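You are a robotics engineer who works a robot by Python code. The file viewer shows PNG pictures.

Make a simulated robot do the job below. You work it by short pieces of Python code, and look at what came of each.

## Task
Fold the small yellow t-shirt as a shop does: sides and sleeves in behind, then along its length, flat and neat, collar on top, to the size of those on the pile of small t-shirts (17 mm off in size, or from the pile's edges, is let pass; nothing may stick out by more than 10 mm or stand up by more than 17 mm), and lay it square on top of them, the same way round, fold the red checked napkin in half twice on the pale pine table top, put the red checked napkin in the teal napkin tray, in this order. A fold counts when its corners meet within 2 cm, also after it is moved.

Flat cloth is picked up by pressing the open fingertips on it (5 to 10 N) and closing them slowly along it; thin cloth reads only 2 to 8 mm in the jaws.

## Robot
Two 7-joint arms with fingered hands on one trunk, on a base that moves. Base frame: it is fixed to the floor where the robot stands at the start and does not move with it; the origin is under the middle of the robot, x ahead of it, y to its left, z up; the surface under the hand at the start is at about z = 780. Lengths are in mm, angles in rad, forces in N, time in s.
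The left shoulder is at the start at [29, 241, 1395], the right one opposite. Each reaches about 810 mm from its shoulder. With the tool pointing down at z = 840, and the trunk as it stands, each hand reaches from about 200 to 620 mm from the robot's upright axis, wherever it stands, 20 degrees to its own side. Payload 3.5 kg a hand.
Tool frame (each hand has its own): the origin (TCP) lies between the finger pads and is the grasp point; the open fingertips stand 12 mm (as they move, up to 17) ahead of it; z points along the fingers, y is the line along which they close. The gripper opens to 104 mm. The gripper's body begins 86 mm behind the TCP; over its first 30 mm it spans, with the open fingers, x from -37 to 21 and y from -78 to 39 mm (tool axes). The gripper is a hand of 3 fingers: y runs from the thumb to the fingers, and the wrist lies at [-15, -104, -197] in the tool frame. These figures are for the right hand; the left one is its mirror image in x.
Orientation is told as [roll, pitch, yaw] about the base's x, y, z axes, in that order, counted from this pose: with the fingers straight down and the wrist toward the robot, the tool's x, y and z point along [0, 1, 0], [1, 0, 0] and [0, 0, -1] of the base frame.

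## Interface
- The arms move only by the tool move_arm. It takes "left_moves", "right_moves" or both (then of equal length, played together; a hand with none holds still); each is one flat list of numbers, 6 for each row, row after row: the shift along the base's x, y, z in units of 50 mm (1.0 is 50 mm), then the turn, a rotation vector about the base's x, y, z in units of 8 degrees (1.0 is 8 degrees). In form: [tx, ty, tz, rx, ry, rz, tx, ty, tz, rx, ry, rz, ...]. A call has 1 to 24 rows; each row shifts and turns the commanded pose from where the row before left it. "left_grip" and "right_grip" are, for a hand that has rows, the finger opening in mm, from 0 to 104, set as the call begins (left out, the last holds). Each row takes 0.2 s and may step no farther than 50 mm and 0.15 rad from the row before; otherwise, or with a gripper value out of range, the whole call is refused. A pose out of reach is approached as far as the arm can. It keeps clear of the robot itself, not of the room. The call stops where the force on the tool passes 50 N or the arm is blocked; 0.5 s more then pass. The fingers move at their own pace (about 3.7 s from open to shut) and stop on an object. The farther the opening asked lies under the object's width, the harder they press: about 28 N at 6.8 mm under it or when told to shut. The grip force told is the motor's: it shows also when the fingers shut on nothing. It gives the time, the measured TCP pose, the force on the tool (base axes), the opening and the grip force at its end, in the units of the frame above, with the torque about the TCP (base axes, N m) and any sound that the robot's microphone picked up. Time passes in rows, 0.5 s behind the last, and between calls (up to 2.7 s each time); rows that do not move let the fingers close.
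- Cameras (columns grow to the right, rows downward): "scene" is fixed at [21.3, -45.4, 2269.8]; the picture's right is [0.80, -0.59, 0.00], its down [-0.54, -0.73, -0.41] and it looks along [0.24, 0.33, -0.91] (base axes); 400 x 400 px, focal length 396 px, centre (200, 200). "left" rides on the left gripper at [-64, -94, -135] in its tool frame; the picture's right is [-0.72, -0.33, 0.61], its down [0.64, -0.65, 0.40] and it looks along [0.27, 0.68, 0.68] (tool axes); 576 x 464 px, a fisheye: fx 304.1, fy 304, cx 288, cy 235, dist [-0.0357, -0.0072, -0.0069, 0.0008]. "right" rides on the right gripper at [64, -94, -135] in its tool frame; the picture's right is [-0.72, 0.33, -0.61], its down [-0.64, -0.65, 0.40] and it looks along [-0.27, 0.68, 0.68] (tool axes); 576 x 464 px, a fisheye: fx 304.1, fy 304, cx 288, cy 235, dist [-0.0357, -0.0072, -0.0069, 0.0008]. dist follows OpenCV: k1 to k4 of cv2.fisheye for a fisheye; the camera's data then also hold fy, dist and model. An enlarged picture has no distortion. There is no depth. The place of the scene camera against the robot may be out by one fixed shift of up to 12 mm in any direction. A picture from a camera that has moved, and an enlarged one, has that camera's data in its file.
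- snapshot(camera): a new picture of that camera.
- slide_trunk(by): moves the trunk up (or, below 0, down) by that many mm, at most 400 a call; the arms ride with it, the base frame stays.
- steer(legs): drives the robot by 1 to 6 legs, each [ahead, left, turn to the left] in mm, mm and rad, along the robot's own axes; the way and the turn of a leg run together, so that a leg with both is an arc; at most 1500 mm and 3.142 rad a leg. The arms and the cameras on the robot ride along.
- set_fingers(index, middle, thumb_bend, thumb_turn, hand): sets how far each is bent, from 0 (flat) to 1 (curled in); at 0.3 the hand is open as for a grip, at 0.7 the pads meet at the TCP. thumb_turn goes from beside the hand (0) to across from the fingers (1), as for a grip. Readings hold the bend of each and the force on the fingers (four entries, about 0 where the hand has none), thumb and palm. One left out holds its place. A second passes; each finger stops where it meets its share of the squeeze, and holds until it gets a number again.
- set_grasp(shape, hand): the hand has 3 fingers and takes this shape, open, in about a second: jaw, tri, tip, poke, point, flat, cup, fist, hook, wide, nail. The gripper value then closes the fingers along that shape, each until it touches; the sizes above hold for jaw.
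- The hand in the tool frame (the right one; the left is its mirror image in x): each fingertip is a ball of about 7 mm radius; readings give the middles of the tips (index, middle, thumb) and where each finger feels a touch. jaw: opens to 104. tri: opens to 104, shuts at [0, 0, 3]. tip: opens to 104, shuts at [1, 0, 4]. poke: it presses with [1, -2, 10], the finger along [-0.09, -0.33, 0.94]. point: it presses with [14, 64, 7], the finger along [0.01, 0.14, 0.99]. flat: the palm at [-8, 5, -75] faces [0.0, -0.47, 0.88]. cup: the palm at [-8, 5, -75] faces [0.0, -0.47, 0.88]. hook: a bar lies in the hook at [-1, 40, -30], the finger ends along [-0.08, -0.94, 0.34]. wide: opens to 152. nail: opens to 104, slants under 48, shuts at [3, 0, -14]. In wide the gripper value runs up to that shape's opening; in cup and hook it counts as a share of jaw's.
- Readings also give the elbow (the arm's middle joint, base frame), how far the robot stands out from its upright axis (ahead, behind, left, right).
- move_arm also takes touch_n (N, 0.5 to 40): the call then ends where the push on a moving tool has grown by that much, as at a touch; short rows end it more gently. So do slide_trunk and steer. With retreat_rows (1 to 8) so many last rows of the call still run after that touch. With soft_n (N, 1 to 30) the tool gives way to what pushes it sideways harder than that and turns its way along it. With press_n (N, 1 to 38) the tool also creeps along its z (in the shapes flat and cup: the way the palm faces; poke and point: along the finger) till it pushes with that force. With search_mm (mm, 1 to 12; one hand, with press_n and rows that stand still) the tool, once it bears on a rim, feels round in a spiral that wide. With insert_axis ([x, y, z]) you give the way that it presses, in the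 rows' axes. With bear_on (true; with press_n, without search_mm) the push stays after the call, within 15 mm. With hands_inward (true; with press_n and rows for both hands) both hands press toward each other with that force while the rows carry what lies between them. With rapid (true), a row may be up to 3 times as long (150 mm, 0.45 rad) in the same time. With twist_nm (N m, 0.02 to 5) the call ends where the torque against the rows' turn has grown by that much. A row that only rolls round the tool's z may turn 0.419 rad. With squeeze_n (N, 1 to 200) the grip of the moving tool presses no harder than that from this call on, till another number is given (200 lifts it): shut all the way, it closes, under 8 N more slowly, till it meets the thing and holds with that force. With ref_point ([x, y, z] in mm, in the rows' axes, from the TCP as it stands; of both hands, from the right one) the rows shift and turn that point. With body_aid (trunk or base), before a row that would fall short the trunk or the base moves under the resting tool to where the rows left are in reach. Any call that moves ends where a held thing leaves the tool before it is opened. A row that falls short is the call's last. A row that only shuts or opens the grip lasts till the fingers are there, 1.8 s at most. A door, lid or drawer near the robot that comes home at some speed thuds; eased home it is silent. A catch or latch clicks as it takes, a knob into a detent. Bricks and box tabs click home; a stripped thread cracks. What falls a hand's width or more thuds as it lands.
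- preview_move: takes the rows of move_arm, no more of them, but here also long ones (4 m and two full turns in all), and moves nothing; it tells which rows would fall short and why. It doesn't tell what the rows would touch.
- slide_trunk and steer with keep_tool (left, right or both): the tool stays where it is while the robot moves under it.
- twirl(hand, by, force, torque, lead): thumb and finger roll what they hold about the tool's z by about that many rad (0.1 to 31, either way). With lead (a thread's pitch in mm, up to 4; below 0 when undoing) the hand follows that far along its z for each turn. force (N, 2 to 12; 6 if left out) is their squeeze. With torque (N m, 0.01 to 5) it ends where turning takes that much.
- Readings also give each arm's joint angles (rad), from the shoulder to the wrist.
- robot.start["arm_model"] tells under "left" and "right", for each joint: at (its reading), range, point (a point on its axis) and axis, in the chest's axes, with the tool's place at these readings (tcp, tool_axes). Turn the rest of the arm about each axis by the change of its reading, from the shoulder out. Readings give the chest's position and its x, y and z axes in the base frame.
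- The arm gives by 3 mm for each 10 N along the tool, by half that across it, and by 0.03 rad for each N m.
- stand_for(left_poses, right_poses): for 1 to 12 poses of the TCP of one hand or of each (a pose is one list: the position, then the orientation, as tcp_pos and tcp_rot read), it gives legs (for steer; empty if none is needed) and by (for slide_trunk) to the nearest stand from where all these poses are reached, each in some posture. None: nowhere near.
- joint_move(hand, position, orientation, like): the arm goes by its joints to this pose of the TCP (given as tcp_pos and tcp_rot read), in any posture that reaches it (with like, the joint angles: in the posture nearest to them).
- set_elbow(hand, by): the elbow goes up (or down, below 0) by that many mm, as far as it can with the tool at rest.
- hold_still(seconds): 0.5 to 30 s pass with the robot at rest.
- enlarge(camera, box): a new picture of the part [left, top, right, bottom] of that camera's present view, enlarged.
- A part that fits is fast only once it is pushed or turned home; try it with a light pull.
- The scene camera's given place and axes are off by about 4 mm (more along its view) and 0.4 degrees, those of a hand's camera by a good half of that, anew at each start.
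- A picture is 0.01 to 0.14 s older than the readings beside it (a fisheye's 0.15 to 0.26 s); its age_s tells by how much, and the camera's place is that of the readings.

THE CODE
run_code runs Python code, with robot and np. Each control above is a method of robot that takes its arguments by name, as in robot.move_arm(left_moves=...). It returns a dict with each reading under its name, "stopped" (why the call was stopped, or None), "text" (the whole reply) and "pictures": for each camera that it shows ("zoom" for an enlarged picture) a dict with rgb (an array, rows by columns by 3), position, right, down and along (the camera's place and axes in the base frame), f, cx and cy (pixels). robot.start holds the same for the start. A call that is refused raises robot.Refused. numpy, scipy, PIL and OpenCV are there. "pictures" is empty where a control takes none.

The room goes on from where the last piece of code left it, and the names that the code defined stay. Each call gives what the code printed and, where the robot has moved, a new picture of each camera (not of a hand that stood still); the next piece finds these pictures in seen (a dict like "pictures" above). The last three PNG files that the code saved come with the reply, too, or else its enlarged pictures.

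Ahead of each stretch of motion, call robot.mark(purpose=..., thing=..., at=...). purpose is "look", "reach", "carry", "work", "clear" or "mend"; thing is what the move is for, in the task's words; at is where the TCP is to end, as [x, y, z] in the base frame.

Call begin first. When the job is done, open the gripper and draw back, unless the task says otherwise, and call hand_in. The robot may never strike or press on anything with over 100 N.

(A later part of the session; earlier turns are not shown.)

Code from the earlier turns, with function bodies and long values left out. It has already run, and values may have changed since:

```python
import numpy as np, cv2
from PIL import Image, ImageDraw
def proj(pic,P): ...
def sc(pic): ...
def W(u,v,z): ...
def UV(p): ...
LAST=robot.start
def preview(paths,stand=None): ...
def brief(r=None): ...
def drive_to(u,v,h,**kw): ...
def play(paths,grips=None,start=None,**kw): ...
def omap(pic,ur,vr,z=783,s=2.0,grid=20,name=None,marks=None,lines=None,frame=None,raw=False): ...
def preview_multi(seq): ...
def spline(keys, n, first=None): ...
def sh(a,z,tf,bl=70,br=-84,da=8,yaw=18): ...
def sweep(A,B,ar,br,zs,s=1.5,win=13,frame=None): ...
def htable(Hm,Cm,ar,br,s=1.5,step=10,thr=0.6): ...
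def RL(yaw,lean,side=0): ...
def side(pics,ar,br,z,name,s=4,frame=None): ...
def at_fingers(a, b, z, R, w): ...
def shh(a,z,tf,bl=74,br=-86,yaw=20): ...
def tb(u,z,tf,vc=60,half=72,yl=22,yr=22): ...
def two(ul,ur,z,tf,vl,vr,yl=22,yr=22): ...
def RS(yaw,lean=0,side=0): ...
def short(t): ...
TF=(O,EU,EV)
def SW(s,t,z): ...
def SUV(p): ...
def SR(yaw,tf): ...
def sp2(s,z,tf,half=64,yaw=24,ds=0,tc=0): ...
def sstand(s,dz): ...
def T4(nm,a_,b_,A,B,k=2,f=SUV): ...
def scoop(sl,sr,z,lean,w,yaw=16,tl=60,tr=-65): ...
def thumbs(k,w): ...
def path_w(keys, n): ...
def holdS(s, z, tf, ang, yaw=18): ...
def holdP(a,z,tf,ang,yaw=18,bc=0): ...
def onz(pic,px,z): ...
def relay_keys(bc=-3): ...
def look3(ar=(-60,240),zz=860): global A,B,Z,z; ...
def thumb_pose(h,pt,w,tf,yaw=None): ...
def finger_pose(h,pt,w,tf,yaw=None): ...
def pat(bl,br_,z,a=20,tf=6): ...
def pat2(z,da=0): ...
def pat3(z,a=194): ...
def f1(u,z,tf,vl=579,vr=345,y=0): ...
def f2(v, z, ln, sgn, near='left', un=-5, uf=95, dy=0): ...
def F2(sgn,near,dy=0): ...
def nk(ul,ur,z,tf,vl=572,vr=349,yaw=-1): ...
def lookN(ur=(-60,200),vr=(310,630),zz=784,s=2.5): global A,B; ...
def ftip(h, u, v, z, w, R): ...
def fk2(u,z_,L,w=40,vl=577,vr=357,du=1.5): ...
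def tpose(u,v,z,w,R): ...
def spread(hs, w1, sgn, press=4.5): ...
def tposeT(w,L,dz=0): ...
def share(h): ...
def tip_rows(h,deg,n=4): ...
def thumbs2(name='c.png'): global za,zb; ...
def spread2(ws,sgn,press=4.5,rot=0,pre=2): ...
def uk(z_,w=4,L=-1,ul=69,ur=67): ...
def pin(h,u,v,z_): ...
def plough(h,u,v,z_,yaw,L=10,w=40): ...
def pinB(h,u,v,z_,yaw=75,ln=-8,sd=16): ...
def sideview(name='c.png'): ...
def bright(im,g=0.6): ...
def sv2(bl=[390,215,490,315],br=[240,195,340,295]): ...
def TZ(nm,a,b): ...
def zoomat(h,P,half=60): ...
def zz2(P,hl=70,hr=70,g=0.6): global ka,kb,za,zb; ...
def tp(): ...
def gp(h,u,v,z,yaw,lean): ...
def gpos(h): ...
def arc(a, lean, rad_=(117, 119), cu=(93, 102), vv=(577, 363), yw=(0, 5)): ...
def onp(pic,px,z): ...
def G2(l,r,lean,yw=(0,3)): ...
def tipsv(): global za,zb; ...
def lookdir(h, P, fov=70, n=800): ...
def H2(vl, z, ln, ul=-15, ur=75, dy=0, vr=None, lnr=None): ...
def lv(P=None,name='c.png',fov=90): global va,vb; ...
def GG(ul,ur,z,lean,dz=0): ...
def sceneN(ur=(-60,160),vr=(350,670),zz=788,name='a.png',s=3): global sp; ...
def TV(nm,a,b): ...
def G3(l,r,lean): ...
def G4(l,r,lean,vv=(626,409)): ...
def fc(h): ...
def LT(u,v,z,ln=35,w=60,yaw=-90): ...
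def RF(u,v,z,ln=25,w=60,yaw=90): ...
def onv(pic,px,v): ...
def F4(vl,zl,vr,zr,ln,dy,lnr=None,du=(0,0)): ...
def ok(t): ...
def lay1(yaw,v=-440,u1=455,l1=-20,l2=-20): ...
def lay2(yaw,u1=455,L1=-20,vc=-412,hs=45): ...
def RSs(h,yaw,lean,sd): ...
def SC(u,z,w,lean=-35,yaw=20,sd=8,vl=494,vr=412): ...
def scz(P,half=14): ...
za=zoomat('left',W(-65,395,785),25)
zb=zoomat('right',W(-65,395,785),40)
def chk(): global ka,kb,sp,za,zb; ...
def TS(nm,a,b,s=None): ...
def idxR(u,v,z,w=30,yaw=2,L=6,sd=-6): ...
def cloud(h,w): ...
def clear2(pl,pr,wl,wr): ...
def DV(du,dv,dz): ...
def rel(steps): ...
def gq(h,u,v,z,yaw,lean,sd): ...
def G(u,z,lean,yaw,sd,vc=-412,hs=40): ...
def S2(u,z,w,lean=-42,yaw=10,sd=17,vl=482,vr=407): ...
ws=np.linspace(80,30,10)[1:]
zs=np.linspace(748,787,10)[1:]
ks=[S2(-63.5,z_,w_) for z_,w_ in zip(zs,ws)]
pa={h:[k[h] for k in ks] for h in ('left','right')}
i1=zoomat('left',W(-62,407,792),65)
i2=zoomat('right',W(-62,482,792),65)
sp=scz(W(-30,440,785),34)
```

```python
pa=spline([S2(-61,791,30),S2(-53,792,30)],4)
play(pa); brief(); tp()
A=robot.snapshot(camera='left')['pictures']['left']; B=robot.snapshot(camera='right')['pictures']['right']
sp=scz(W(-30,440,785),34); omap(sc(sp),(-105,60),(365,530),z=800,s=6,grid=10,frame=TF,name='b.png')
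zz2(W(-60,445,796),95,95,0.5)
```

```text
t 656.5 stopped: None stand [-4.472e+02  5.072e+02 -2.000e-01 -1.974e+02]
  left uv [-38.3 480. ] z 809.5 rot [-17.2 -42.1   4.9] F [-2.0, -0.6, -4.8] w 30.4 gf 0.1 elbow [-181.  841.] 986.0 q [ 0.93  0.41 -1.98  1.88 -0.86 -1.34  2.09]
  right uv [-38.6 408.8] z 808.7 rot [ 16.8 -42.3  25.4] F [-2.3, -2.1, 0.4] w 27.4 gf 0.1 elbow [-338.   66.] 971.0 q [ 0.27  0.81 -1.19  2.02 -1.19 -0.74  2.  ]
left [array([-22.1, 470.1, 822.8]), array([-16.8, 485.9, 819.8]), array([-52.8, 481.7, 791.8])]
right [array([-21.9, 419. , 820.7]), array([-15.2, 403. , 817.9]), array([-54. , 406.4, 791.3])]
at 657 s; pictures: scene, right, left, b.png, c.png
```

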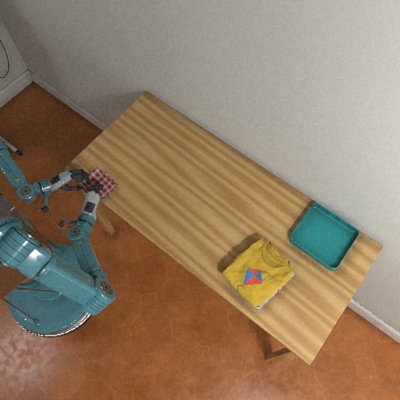

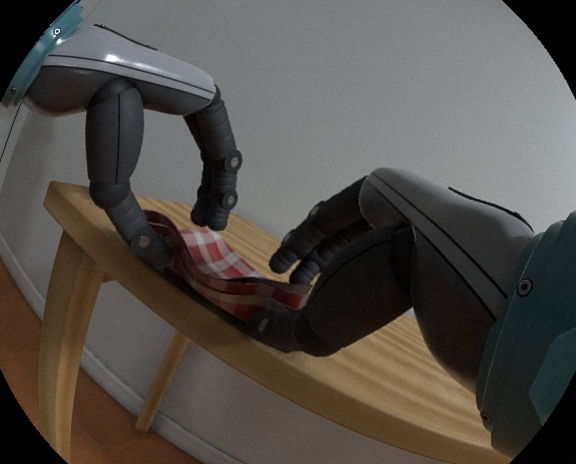

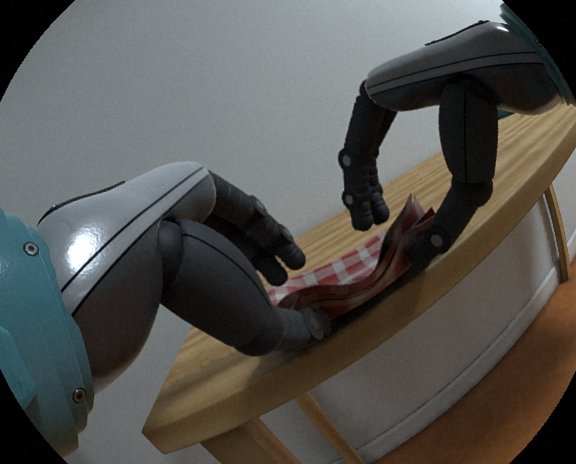

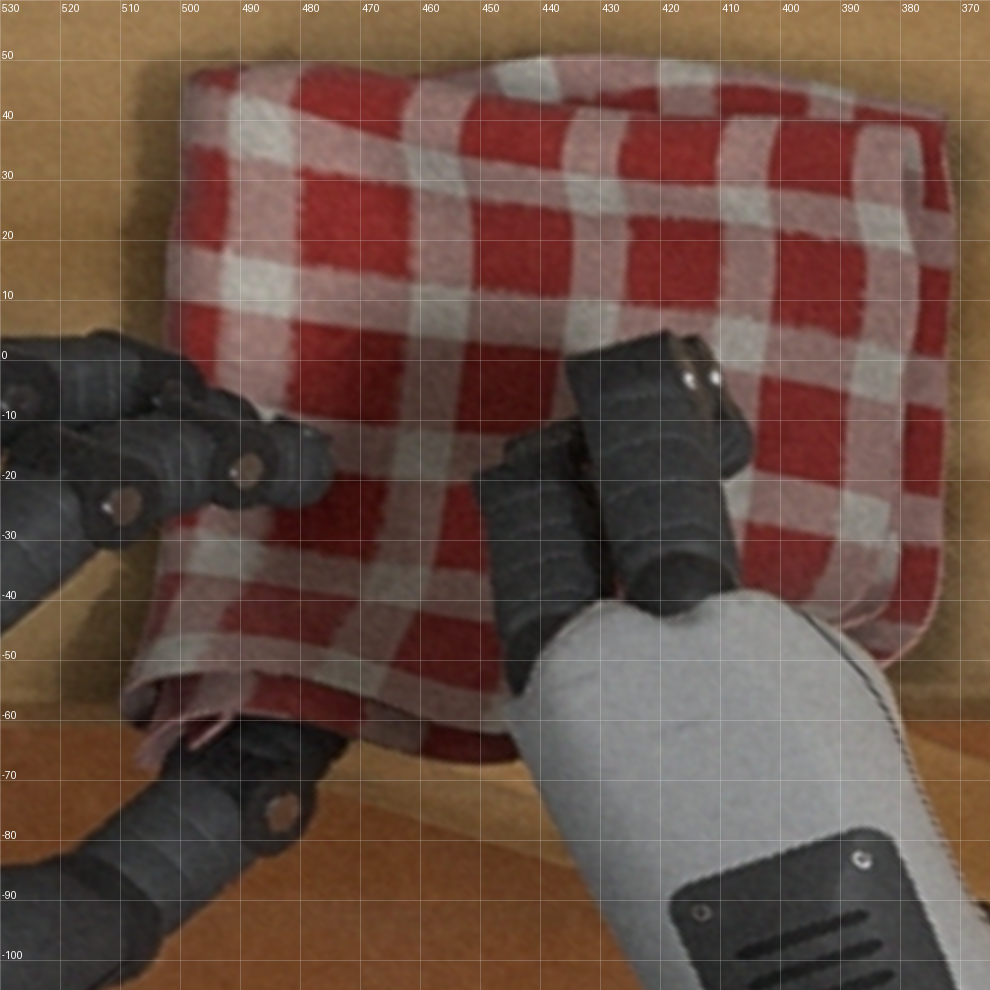

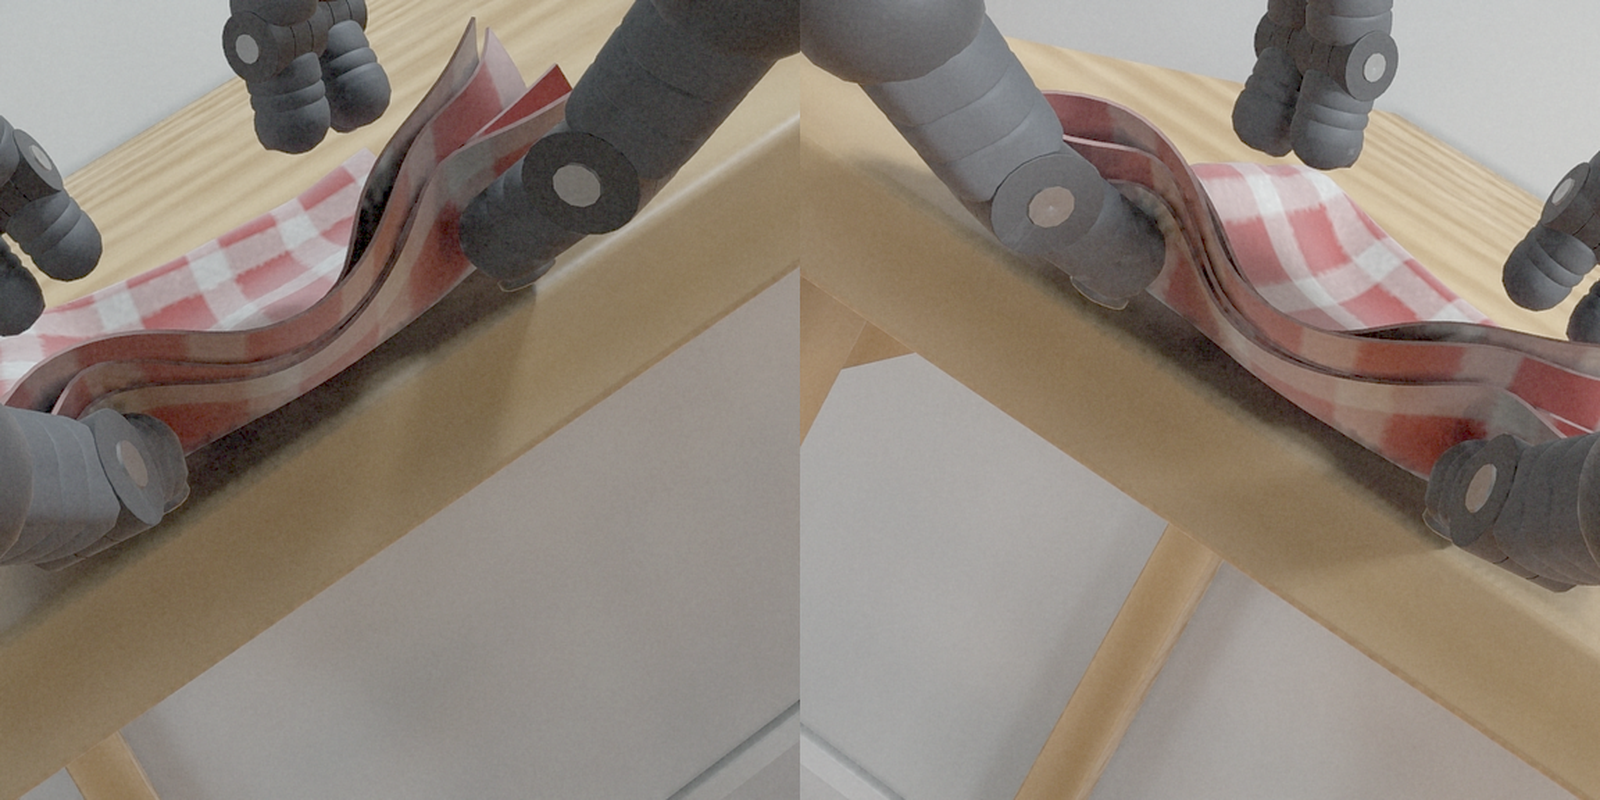

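```python
ws=[23,17,11,6,2,0,0,0]; us=[-53,-52.5,-52,-51,-50,-49.5,-49.5,-49.5]; zs=[792.5,793,793.5,794.5,795.5,796,796,796]
ks=[S2(u_,z_,w_) for u_,z_,w_ in zip(us,zs,ws)]
pa={h:[k[h] for k in ks] for h in ('left','right')}
play(pa,grips={'left':0,'right':0},squeeze_n=8); brief(); tp(); print(gpos('left'),gpos('right'))
print([ (k,v) for k,v in LAST.items() if 'finger' in k and 'tips' not in k])
A=robot.snapshot(camera='left')['pictures']['left']; B=robot.snapshot(camera='right')['pictures']['right']
sp=scz(W(-30,440,785),34); omap(sc(sp),(-105,60),(365,530),z=800,s=6,grid=10,frame=TF,name='b.png')
zz2(W(-55,445,800),95,95,0.5)
```

```text
t 658.6 stopped: None stand [-4.472e+02  5.072e+02 -2.000e-01 -1.975e+02]
  left uv [-45.9 481.9] z 803.3 rot [-16.8 -41.7   5.1] F [-1.2, -0.1, -3.7] w 0.0 gf 7.4 elbow [-186.  840.] 981.0 q [ 0.91  0.4  -1.98  1.88 -0.87 -1.36  2.08]
  right uv [-46.  406.7] z 803.8 rot [ 17.1 -41.6  25.2] F [-1.3, -1.2, 0.1] w 0.0 gf 8.3 elbow [-342.   64.] 972.0 q [ 0.26  0.81 -1.19  2.02 -1.2  -0.74  2.01]
left [array([-41.8, 473.9, 804.7]), array([-37. , 489.9, 798.7]), array([-50.8, 481.2, 794.4])]
right [array([-43.1, 413.6, 805.2]), array([-35.6, 399.3, 801. ]), array([-51.5, 405.2, 793.6])]
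[-47.2 481.2 798.5] [-47.3 407.4 799. ]
[('left_finger forces', [0.0, 0.0, 0.0, 0.0, 0.0, 0.0]), ('right_finger forces', [0.1, 0.1, 0.0, 0.0, 0.1, 0.1])]
at 659 s; pictures: scene, right, left, b.png, c.png
```

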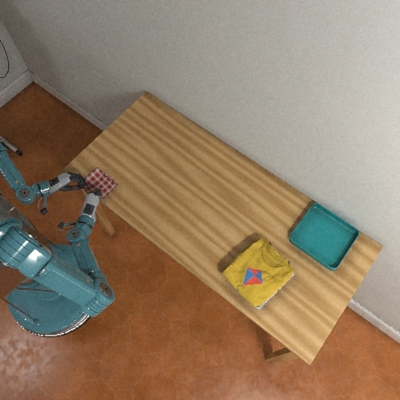

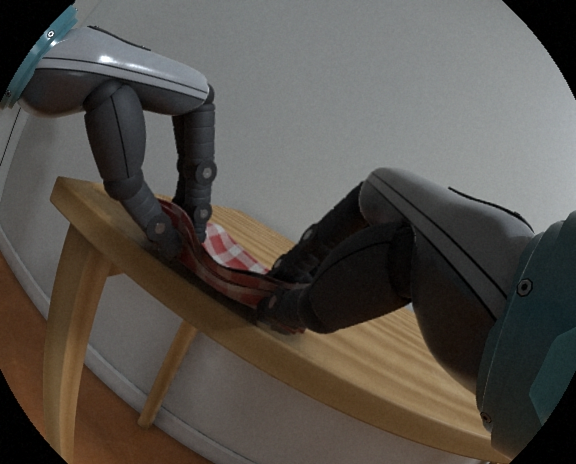

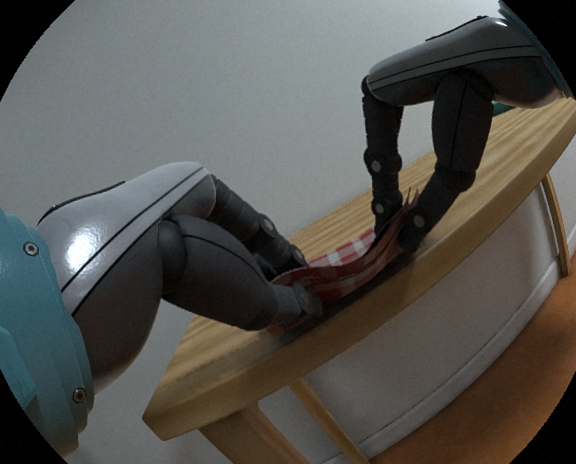

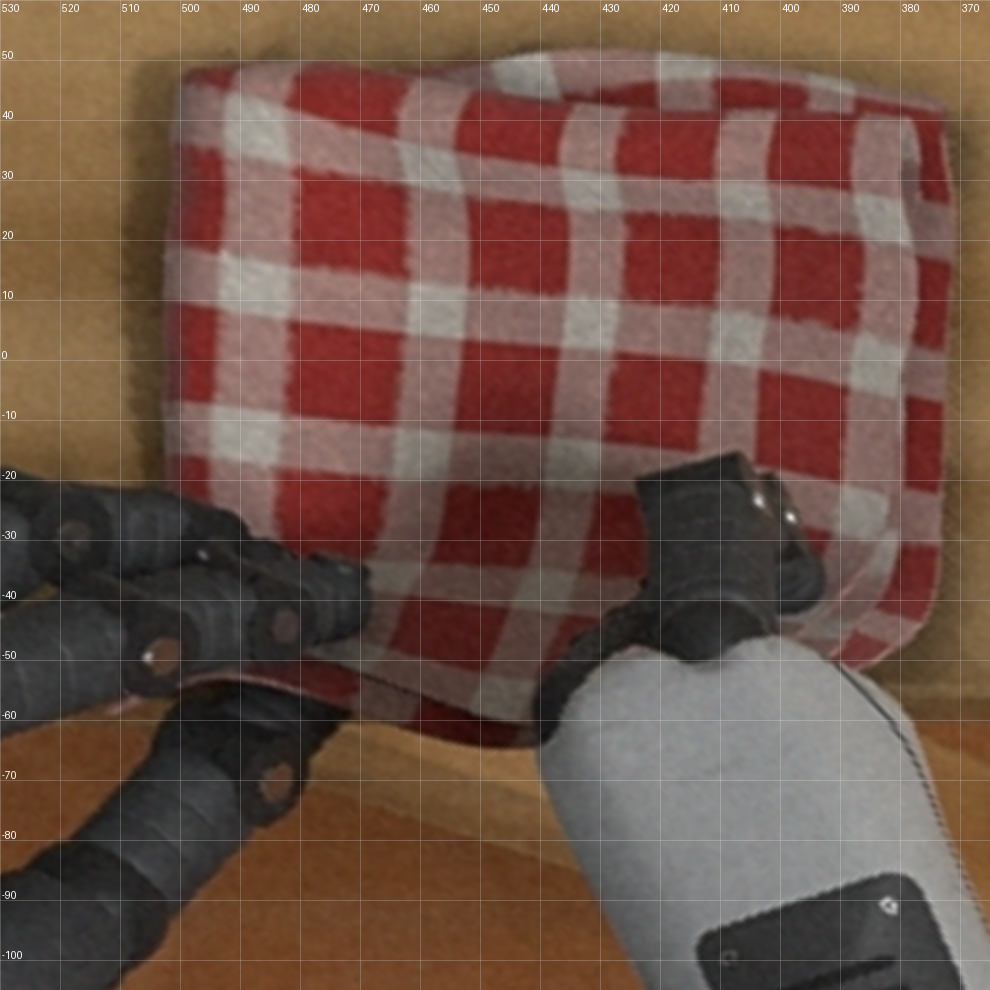

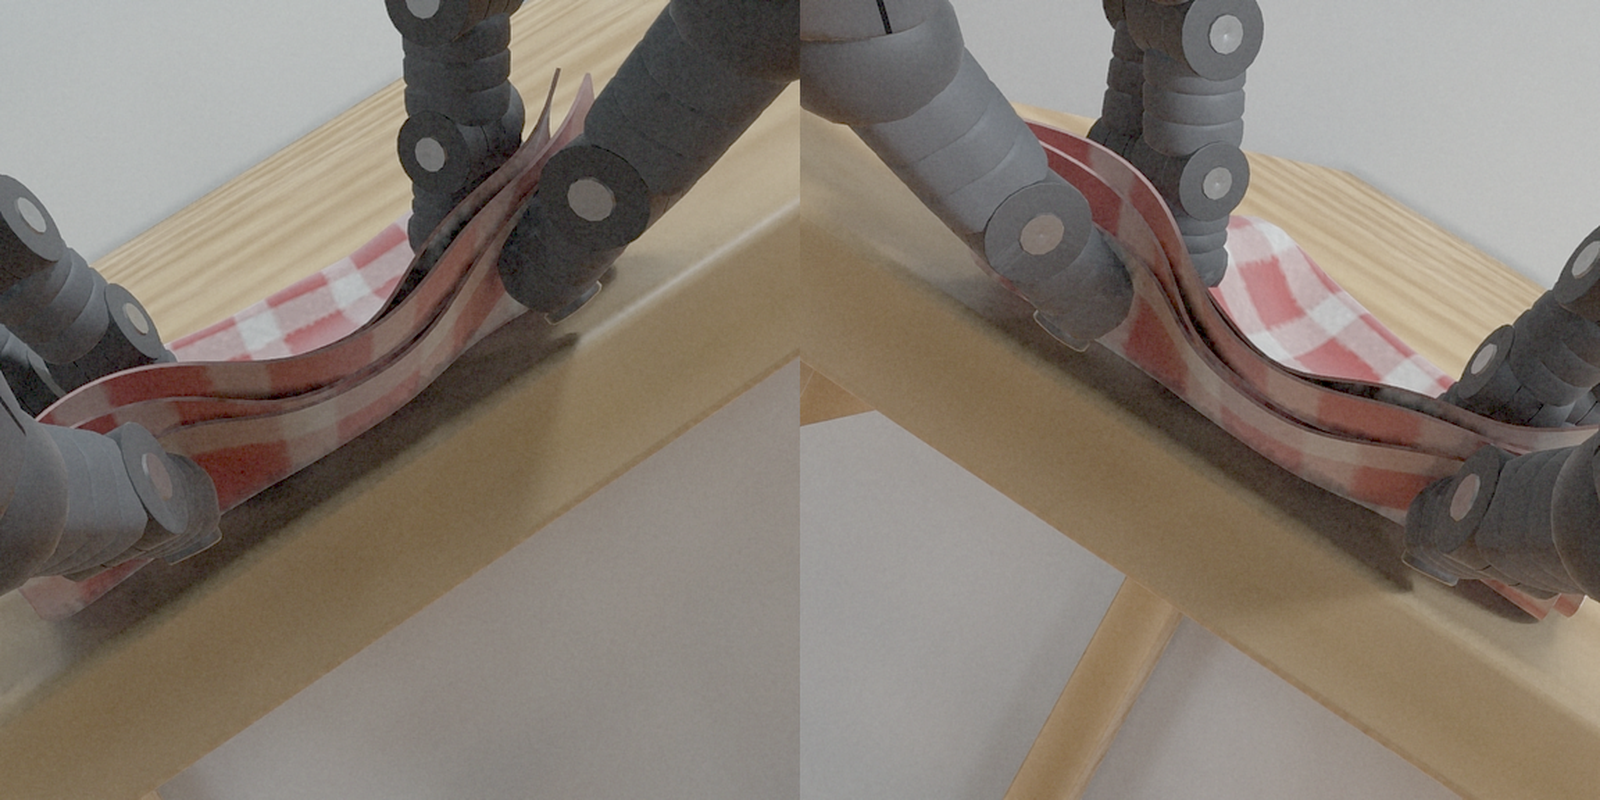

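```python
HS=37.0
def G(u,z,lean,vc,hs=HS,yaw=10,sd=17): return {'left':gq('left',u,vc+hs,z,yaw,lean,sd),'right':gq('right',u,vc-hs,z,yaw,lean,sd)}
keys=[G(-28,825,-41,444.3),G(0,868,-39,444.3),G(15,915,-37,447),G(40,975,-35,480),G(70,1005,-34,507)]
pa=spline(keys,22); print(ok(preview(pa)),min(clear2(l,r_,0,0) for l,r_ in zip(pa['left'],pa['right'])))
seq=[((-280,-412,0,-198),G(u,z_,L,-412)) for u,z_,L in [(237,1005,-34),(330,975,-34),(425,935,-34),(425,895,-34),(385,845,-30),(345,802,-25),(325,830,-15),(300,920,-10)]]
print(ok(preview_multi(seq)))
robot.mark(purpose='carry',thing='red checked napkin',at=[float(x) for x in G(345,802,-25,-412)['right'][0]])
play(pa); brief(); print(gpos('left'),gpos('right'))
A=robot.snapshot(camera='left')['pictures']['left']; B=robot.snapshot(camera='right')['pictures']['right']
zz2(W(85,507,965),150,150,0.5)
```

```text
OK 38.097509399919474
OK
t 663.8 stopped: None stand [-4.472e+02  5.072e+02 -2.000e-01 -1.972e+02]
  left uv [ 71.9 544.6] z 1009.7 rot [-17.  -34.1   5.1] F [-1.3, -0.3, -3.7] w 0.0 gf 8.1 elbow [-142.  924.] 1132.0 q [ 1.45  0.73 -1.64  2.23  0.   -1.1   1.75]
  right uv [ 72.  469.2] z 1009.4 rot [ 17.2 -34.5  24.7] F [-1.5, -1.7, 0.1] w 0.0 gf 7.8 elbow [-179.  105.] 1035.0 q [ 0.98  0.64 -1.14  2.22  0.02 -1.12  1.33]
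[  70.1  544.  1005.1] [  70.2  469.8 1004.8]
at 664 s; pictures: scene, right, left, c.png
```

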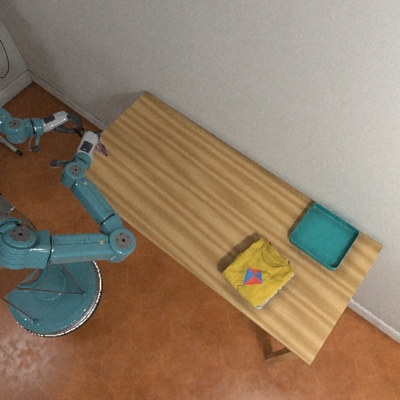

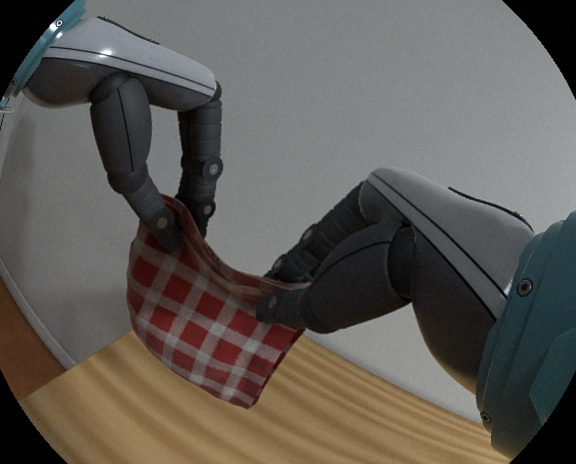

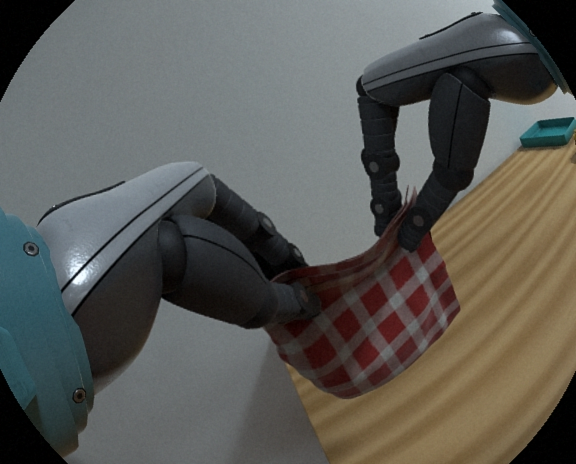

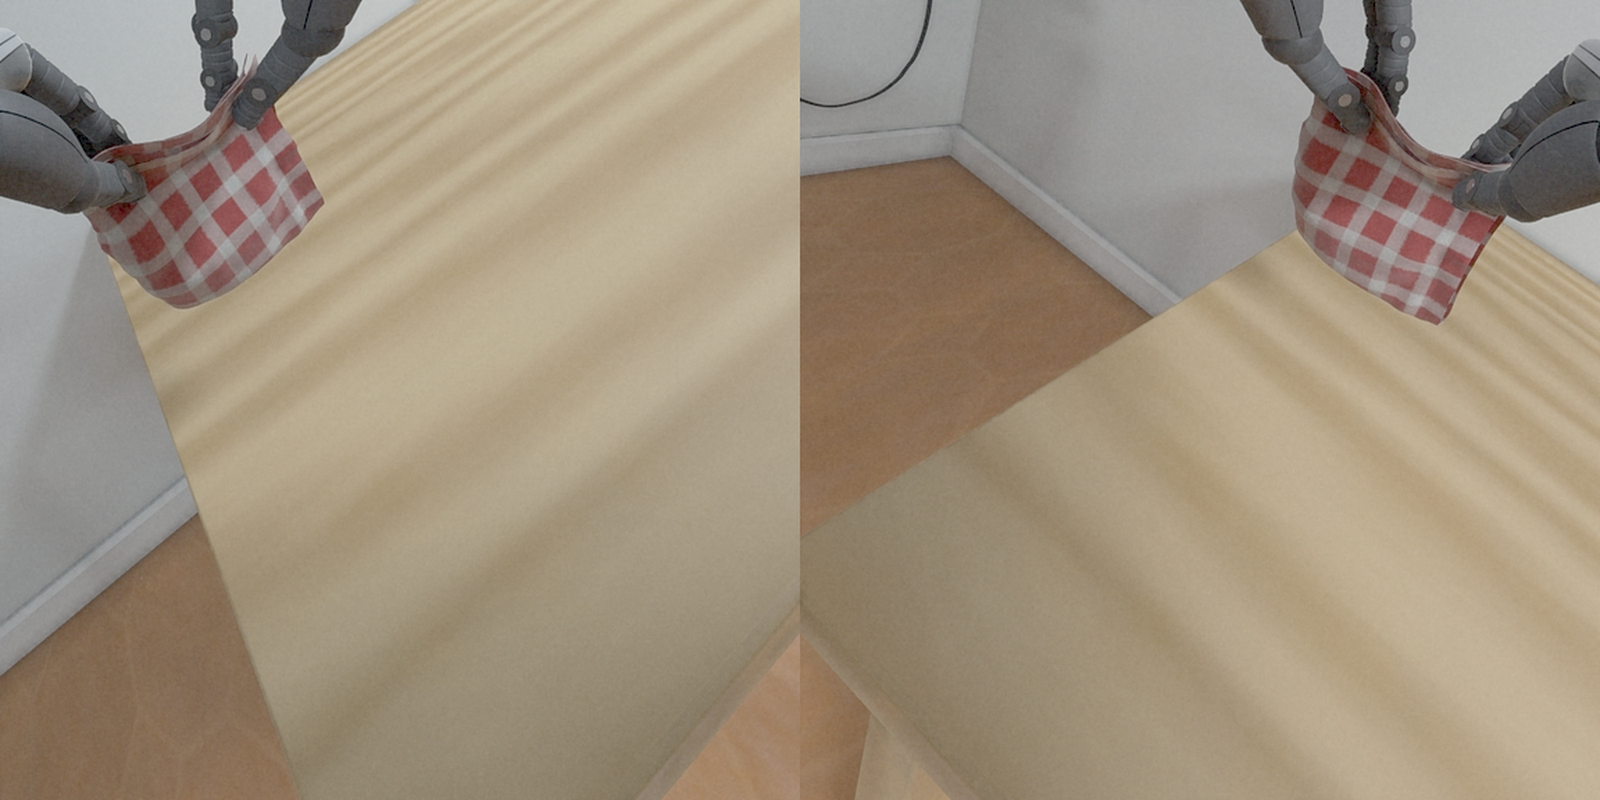

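```python
TZ('bottom right',(324,203),(1441,324)); TZ('bottom left',(183,308),(1305,250))
r=drive_to(-282,-412,0); brief(); print(gpos('left'),gpos('right'))
A=robot.snapshot(camera='left')['pictures']['left']; B=robot.snapshot(camera='right')['pictures']['right']
sp=scz(W(330,-400,800),62); omap(sc(sp),(160,520),(-570,-210),z=813,s=2.8,grid=20,frame=TF,name='b.png')
```

```text
bottom right [ 75.8 440.5] 913.3 [0.6 0.6]
bottom left [112.3 554.4] 867.4 [4.9 4.9]
t 669.2 stopped: None stand [-274.5 -412.4    0.5 -197.2]
  left uv [ 243.5 -365.8] z 1009.5 rot [-17.  -34.1   5.8] F [-1.8, -0.6, -3.3] w 0.0 gf 8.1 elbow [25. 11.] 1132.0 q [ 1.45  0.73 -1.64  2.23 -0.   -1.1   1.76]
  right uv [ 244.7 -440.9] z 1009.4 rot [ 16.9 -34.   25.6] F [-0.9, -1.2, 0.0] w 0.0 gf 7.8 elbow [  -0. -807.] 1036.0 q [ 0.99  0.64 -1.14  2.22  0.03 -1.12  1.32]
[ 241.7 -366.4 1004.9] [ 242.9 -440.3 1004.8]
at 669 s; pictures: scene, right, left, b.png
```

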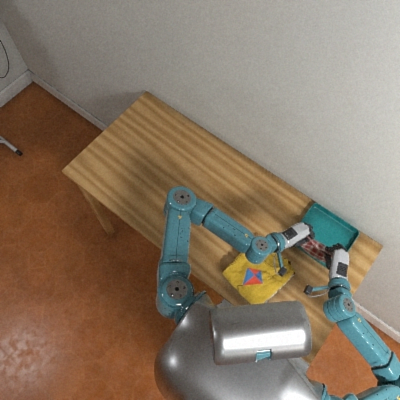

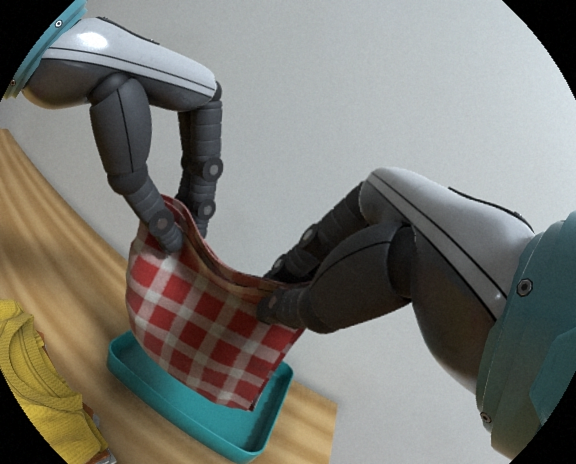

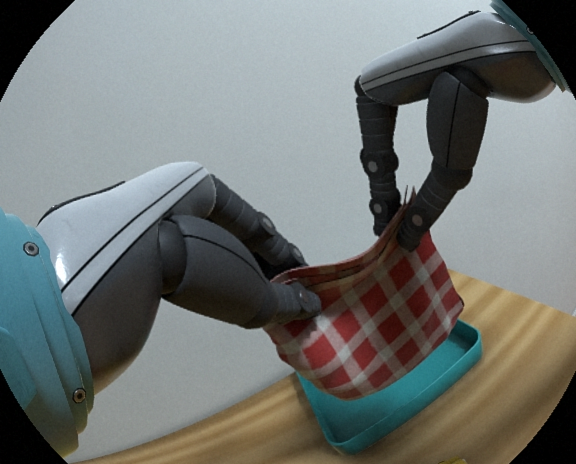

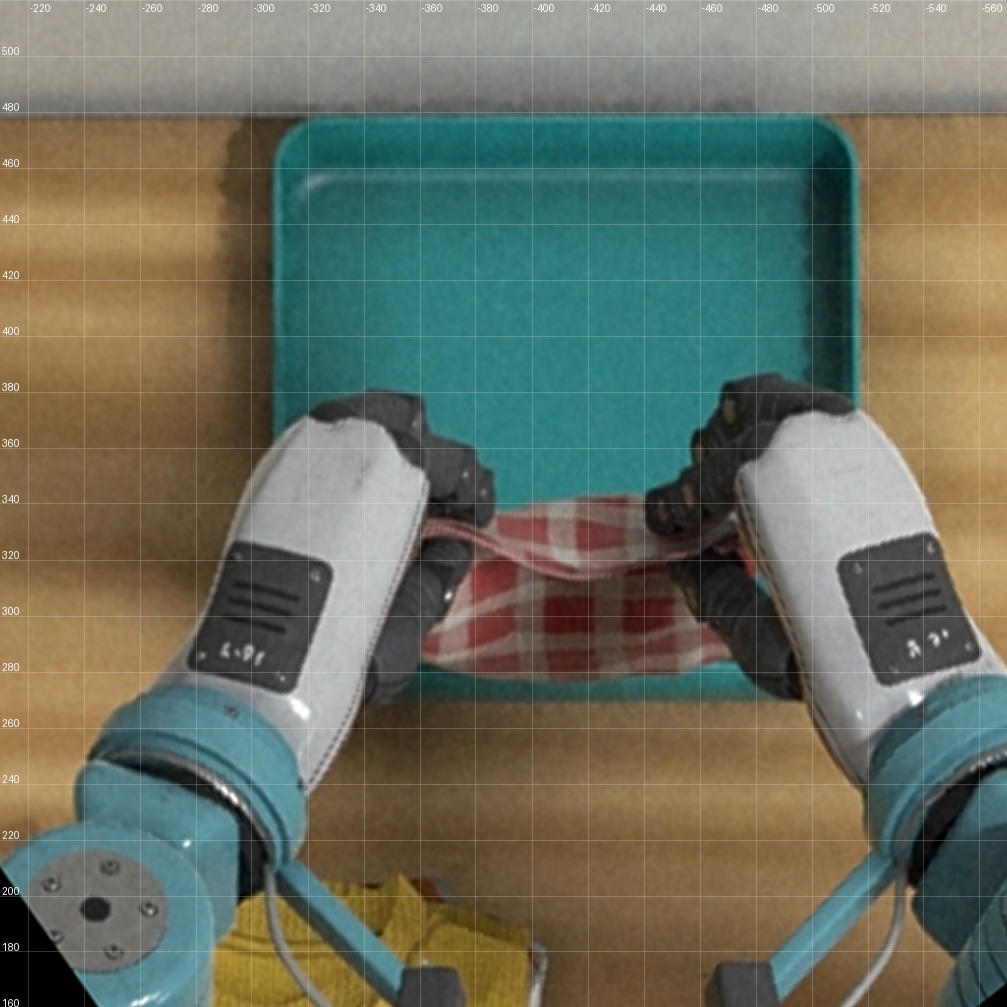

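```python
keys=[G(330,985,-38,-408),G(410,950,-43,-412),G(440,908,-45,-412)]
pa=spline(keys,16)
rest=[G(440,885,-45,-412),G(415,870,-43,-412),G(380,835,-34,-412),G(345,802,-25,-412)]
print(ok(preview({h:pa[h]+[k[h] for k in rest] for h in pa})))
def low_over_pile(k):
    out=[]
    for h in k:
        c=cloud(h,0); P=k[h][0]+c[:,:3]@k[h][1].T
        for p_,r_ in zip(P,c[:,3]):
            u_,v_=UV(p_)[:2]
            d=np.linalg.norm([max(0,u_-228,-u_),max(0,-403-v_,v_+192),max(0,p_[2]-865)])-r_; out.append(d)
    return round(min(out))
print([low_over_pile(k) for k in keys+rest])
play(pa); brief(); print(gpos('left'),gpos('right'))
A=robot.snapshot(camera='left')['pictures']['left']; B=robot.snapshot(camera='right')['pictures']['right']
sp=scz(W(380,-400,800),62); omap(sc(sp),(200,560),(-590,-230),z=813,s=2.8,grid=20,frame=TF,name='b.png')
zz2(W(450,-412,850),120,120,0.6)
```

```text
OK
[130, 103, 57, 35, 24, 19, 1]
t 673.1 stopped: None stand [-274.5 -412.6    0.5 -197.4]
  left uv [ 441.  -374.4] z 913.0 rot [-16.8 -44.8   5. ] F [-2.0, -0.5, -3.8] w 0.0 gf 7.7 elbow [ 44. -97.] 1045.0 q [ 1.15  0.33 -1.38  1.11 -0.73 -0.38  2.09]
  right uv [ 440.9 -449.4] z 913.0 rot [ 17.  -44.9  24.9] F [-2.5, -1.8, 0.1] w 0.0 gf 8.2 elbow [  18. -706.] 997.0 q [ 0.91  0.26 -0.91  1.15 -0.43 -0.25  1.39]
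[ 440.  -375.1  908.1] [ 439.9 -448.6  908.1]
at 673 s; pictures: scene, right, left, b.png, c.png
```

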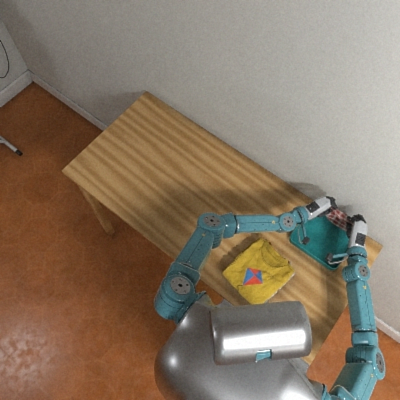

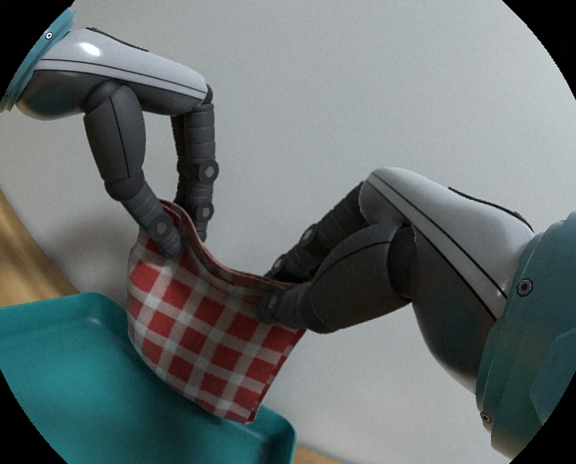

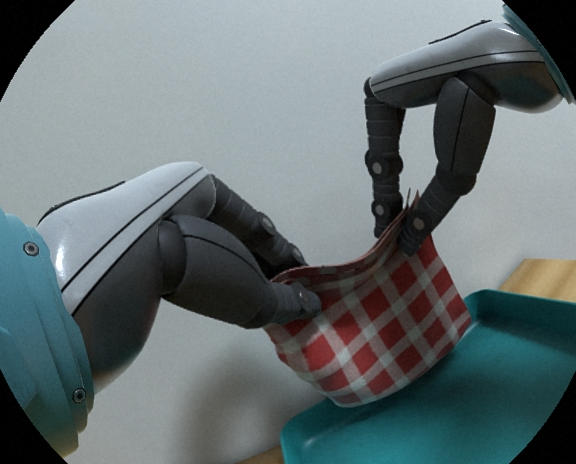

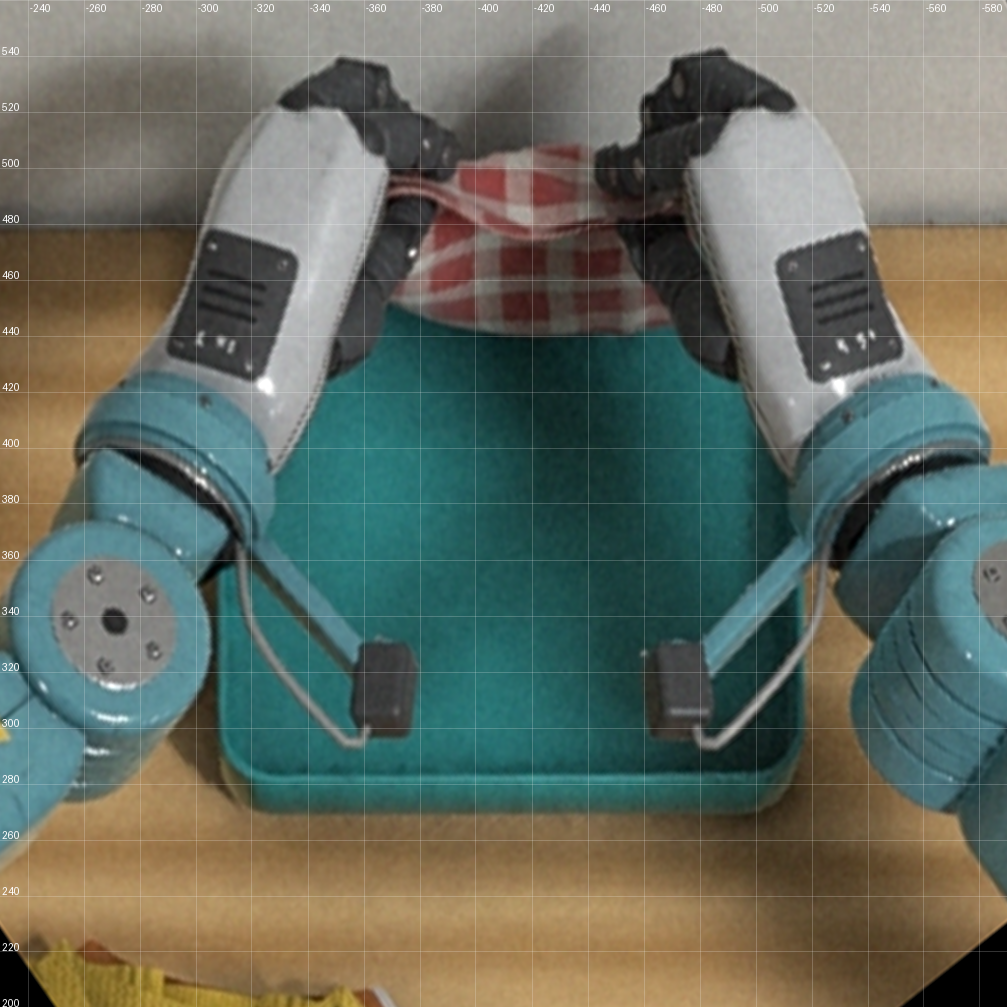

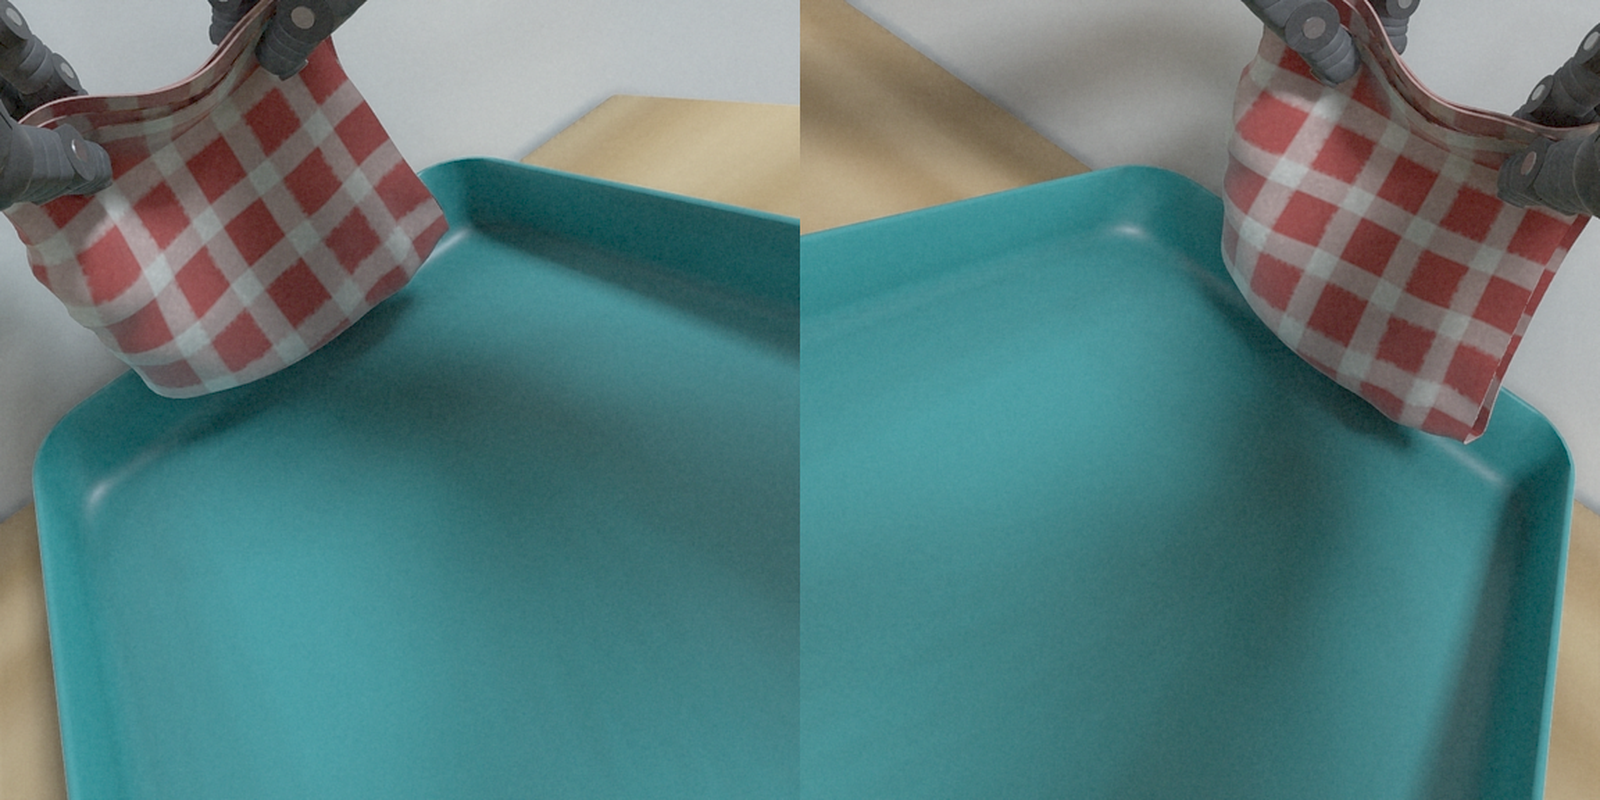

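```python
TZ('corner R',(447,229),(1467,443))
for nm,a,b in [('r3 c1',(402,245),(1420,392)),('r3 c2',(293,345),(1298,340)),('r3 c2b',(354,305),(1350,380)),('r2 c1',(357,190),(1448,325)),('r2 c2',(300,228),(1385,297)),('r2 c3',(240,275),(1323,265)),('r1 c1',(316,132),(1480,258)),('r1 c2',(262,172),(1412,228))]: TZ(nm,a,b)
za=zoomat('left',W(450,-412,840),110); zb=zoomat('right',W(450,-412,840),110)
# ortho views on the vertical plane through the cloth
def vplane(pic,u0,vr=(-330,-500),zr=(920,770),s=4.5):
    vs=np.arange(vr[0],vr[1],-1/s); zs=np.arange(zr[0],zr[1],-1/s)
    P=np.array([[W(u0,v_,0) for v_ in vs]]*len(zs)); P[:,:,2]=zs[:,None]
    c=proj(pic,P.reshape(-1,3)).reshape(len(zs),len(vs),2).astype(np.float32)
    import cv2
    im=cv2.remap(pic['rgb'],c[...,0],c[...,1],cv2.INTER_CUBIC)
    im=bright(im,0.6).copy()
    for z_ in range(zr[0],zr[1],-10):
        y=int((zr[0]-z_)*s); im[y,::3]=255; cv2.putText(im,str(z_),(2,y+12),0,0.4,(255,255,0),1)
    for v_ in range(vr[0],vr[1],-10):
        x=int((vr[0]-v_)*s); im[::3,x]=255; cv2.putText(im,str(-v_),(x+2,12),0,0.4,(255,255,0),1)
    return im
Image.fromarray(np.hstack([vplane(A,452),vplane(B,452)])).save('a.png')
```

```text
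corner R [ 447.4 -477.7] 814.5 [0.2 0.2]
r3 c1 [ 439.8 -455.9] 825.0 [0. 0.]
r3 c2 [ 453.2 -409.2] 806.9 [0.8 0.8]
r3 c2b [ 446.2 -433.5] 811.3 [0.9 0.9]
r2 c1 [ 442.4 -452.9] 847.4 [0.4 0.4]
r2 c2 [ 444.9 -430. ] 844.1 [2.1 2.1]
r2 c3 [ 449.9 -404.8] 838.7 [2.5 2.5]
r1 c1 [ 443.9 -451. ] 871.3 [0.5 0.5]
r1 c2 [ 442.  -426.9] 869.6 [1.6 1.6]
at 673 s; pictures: a.png
```

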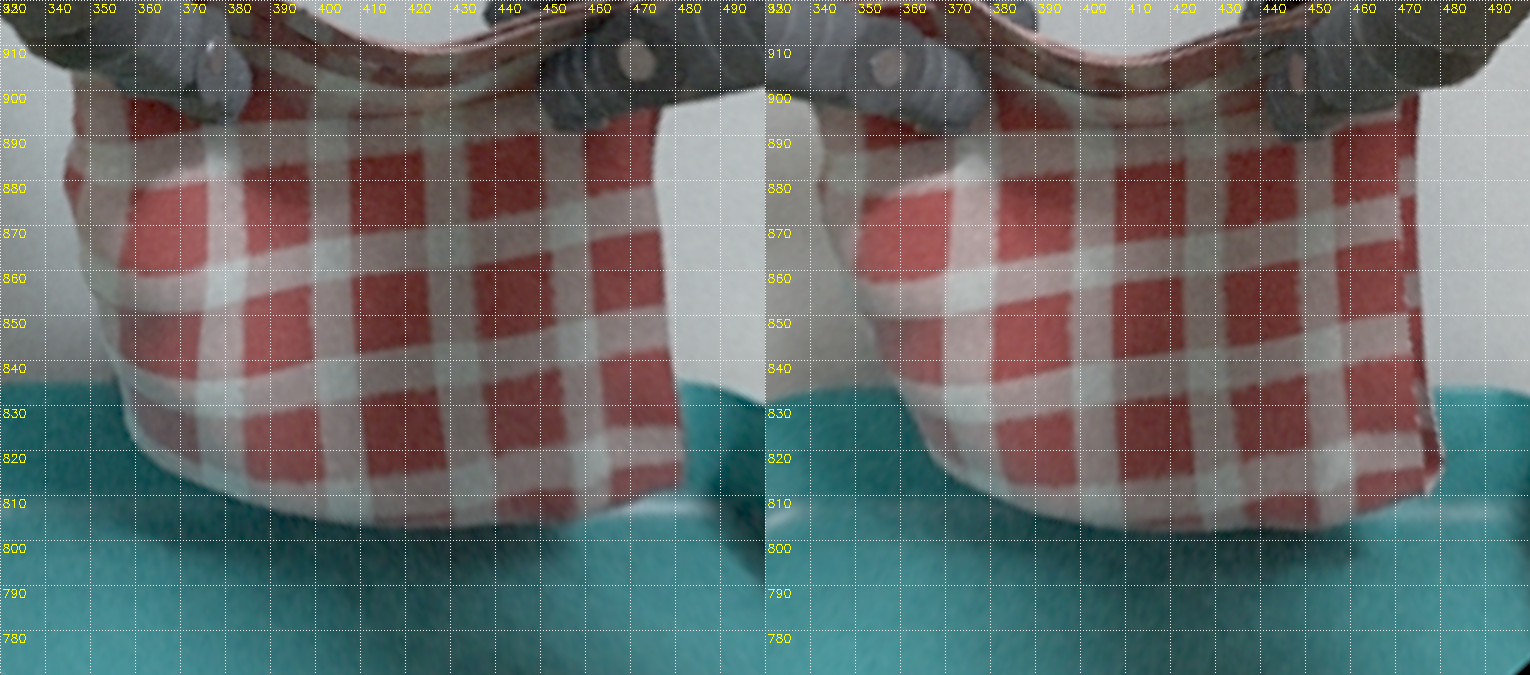

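```python
keys=[G(439,887,-45,-412),G(421,878,-44,-412),G(400,862,-40,-412),G(375,835,-32,-412),G(351,804,-24,-412)]
pa=spline(keys,24); print(ok(preview(pa)))
play(pa); brief(); tp(); print(gpos('left'),gpos('right'))
A=robot.snapshot(camera='left')['pictures']['left']; B=robot.snapshot(camera='right')['pictures']['right']
sp=scz(W(380,-400,800),50); omap(sc(sp),(260,500),(-532,-292),z=790,s=4,grid=20,frame=TF,name='b.png')
zz2(W(365,-412,797),120,120,0.6)
```

```text
OK
t 678.2 stopped: None stand [-274.5 -412.6    0.5 -197. ]
  left uv [ 353.7 -374.8] z 808.6 rot [-17.4 -24.3   5.3] F [-1.4, -0.6, -2.5] w 0.0 gf 7.6 elbow [ 40. -74.] 1052.0 q [ 1.19  0.4  -1.67  1.31 -0.16 -0.51  1.88]
  right uv [ 353.5 -449.9] z 808.3 rot [ 17.  -24.3  25.2] F [-0.7, -0.9, -0.1] w 0.0 gf 7.5 elbow [   5. -744.] 998.0 q [ 0.91  0.41 -1.21  1.34 -0.   -0.5   1.32]
left [array([ 359. , -382.6,  809.5]), array([ 361.5, -367.2,  801.8]), array([ 346.5, -375.2,  801.4])]
right [array([ 356.7, -443. ,  808.4]), array([ 362.8, -457.6,  803. ]), array([ 345.3, -452. ,  800.2])]
[ 351.1 -375.2  804.3] [ 350.9 -449.5  804. ]
at 678 s; pictures: scene, right, left, b.png, c.png
```

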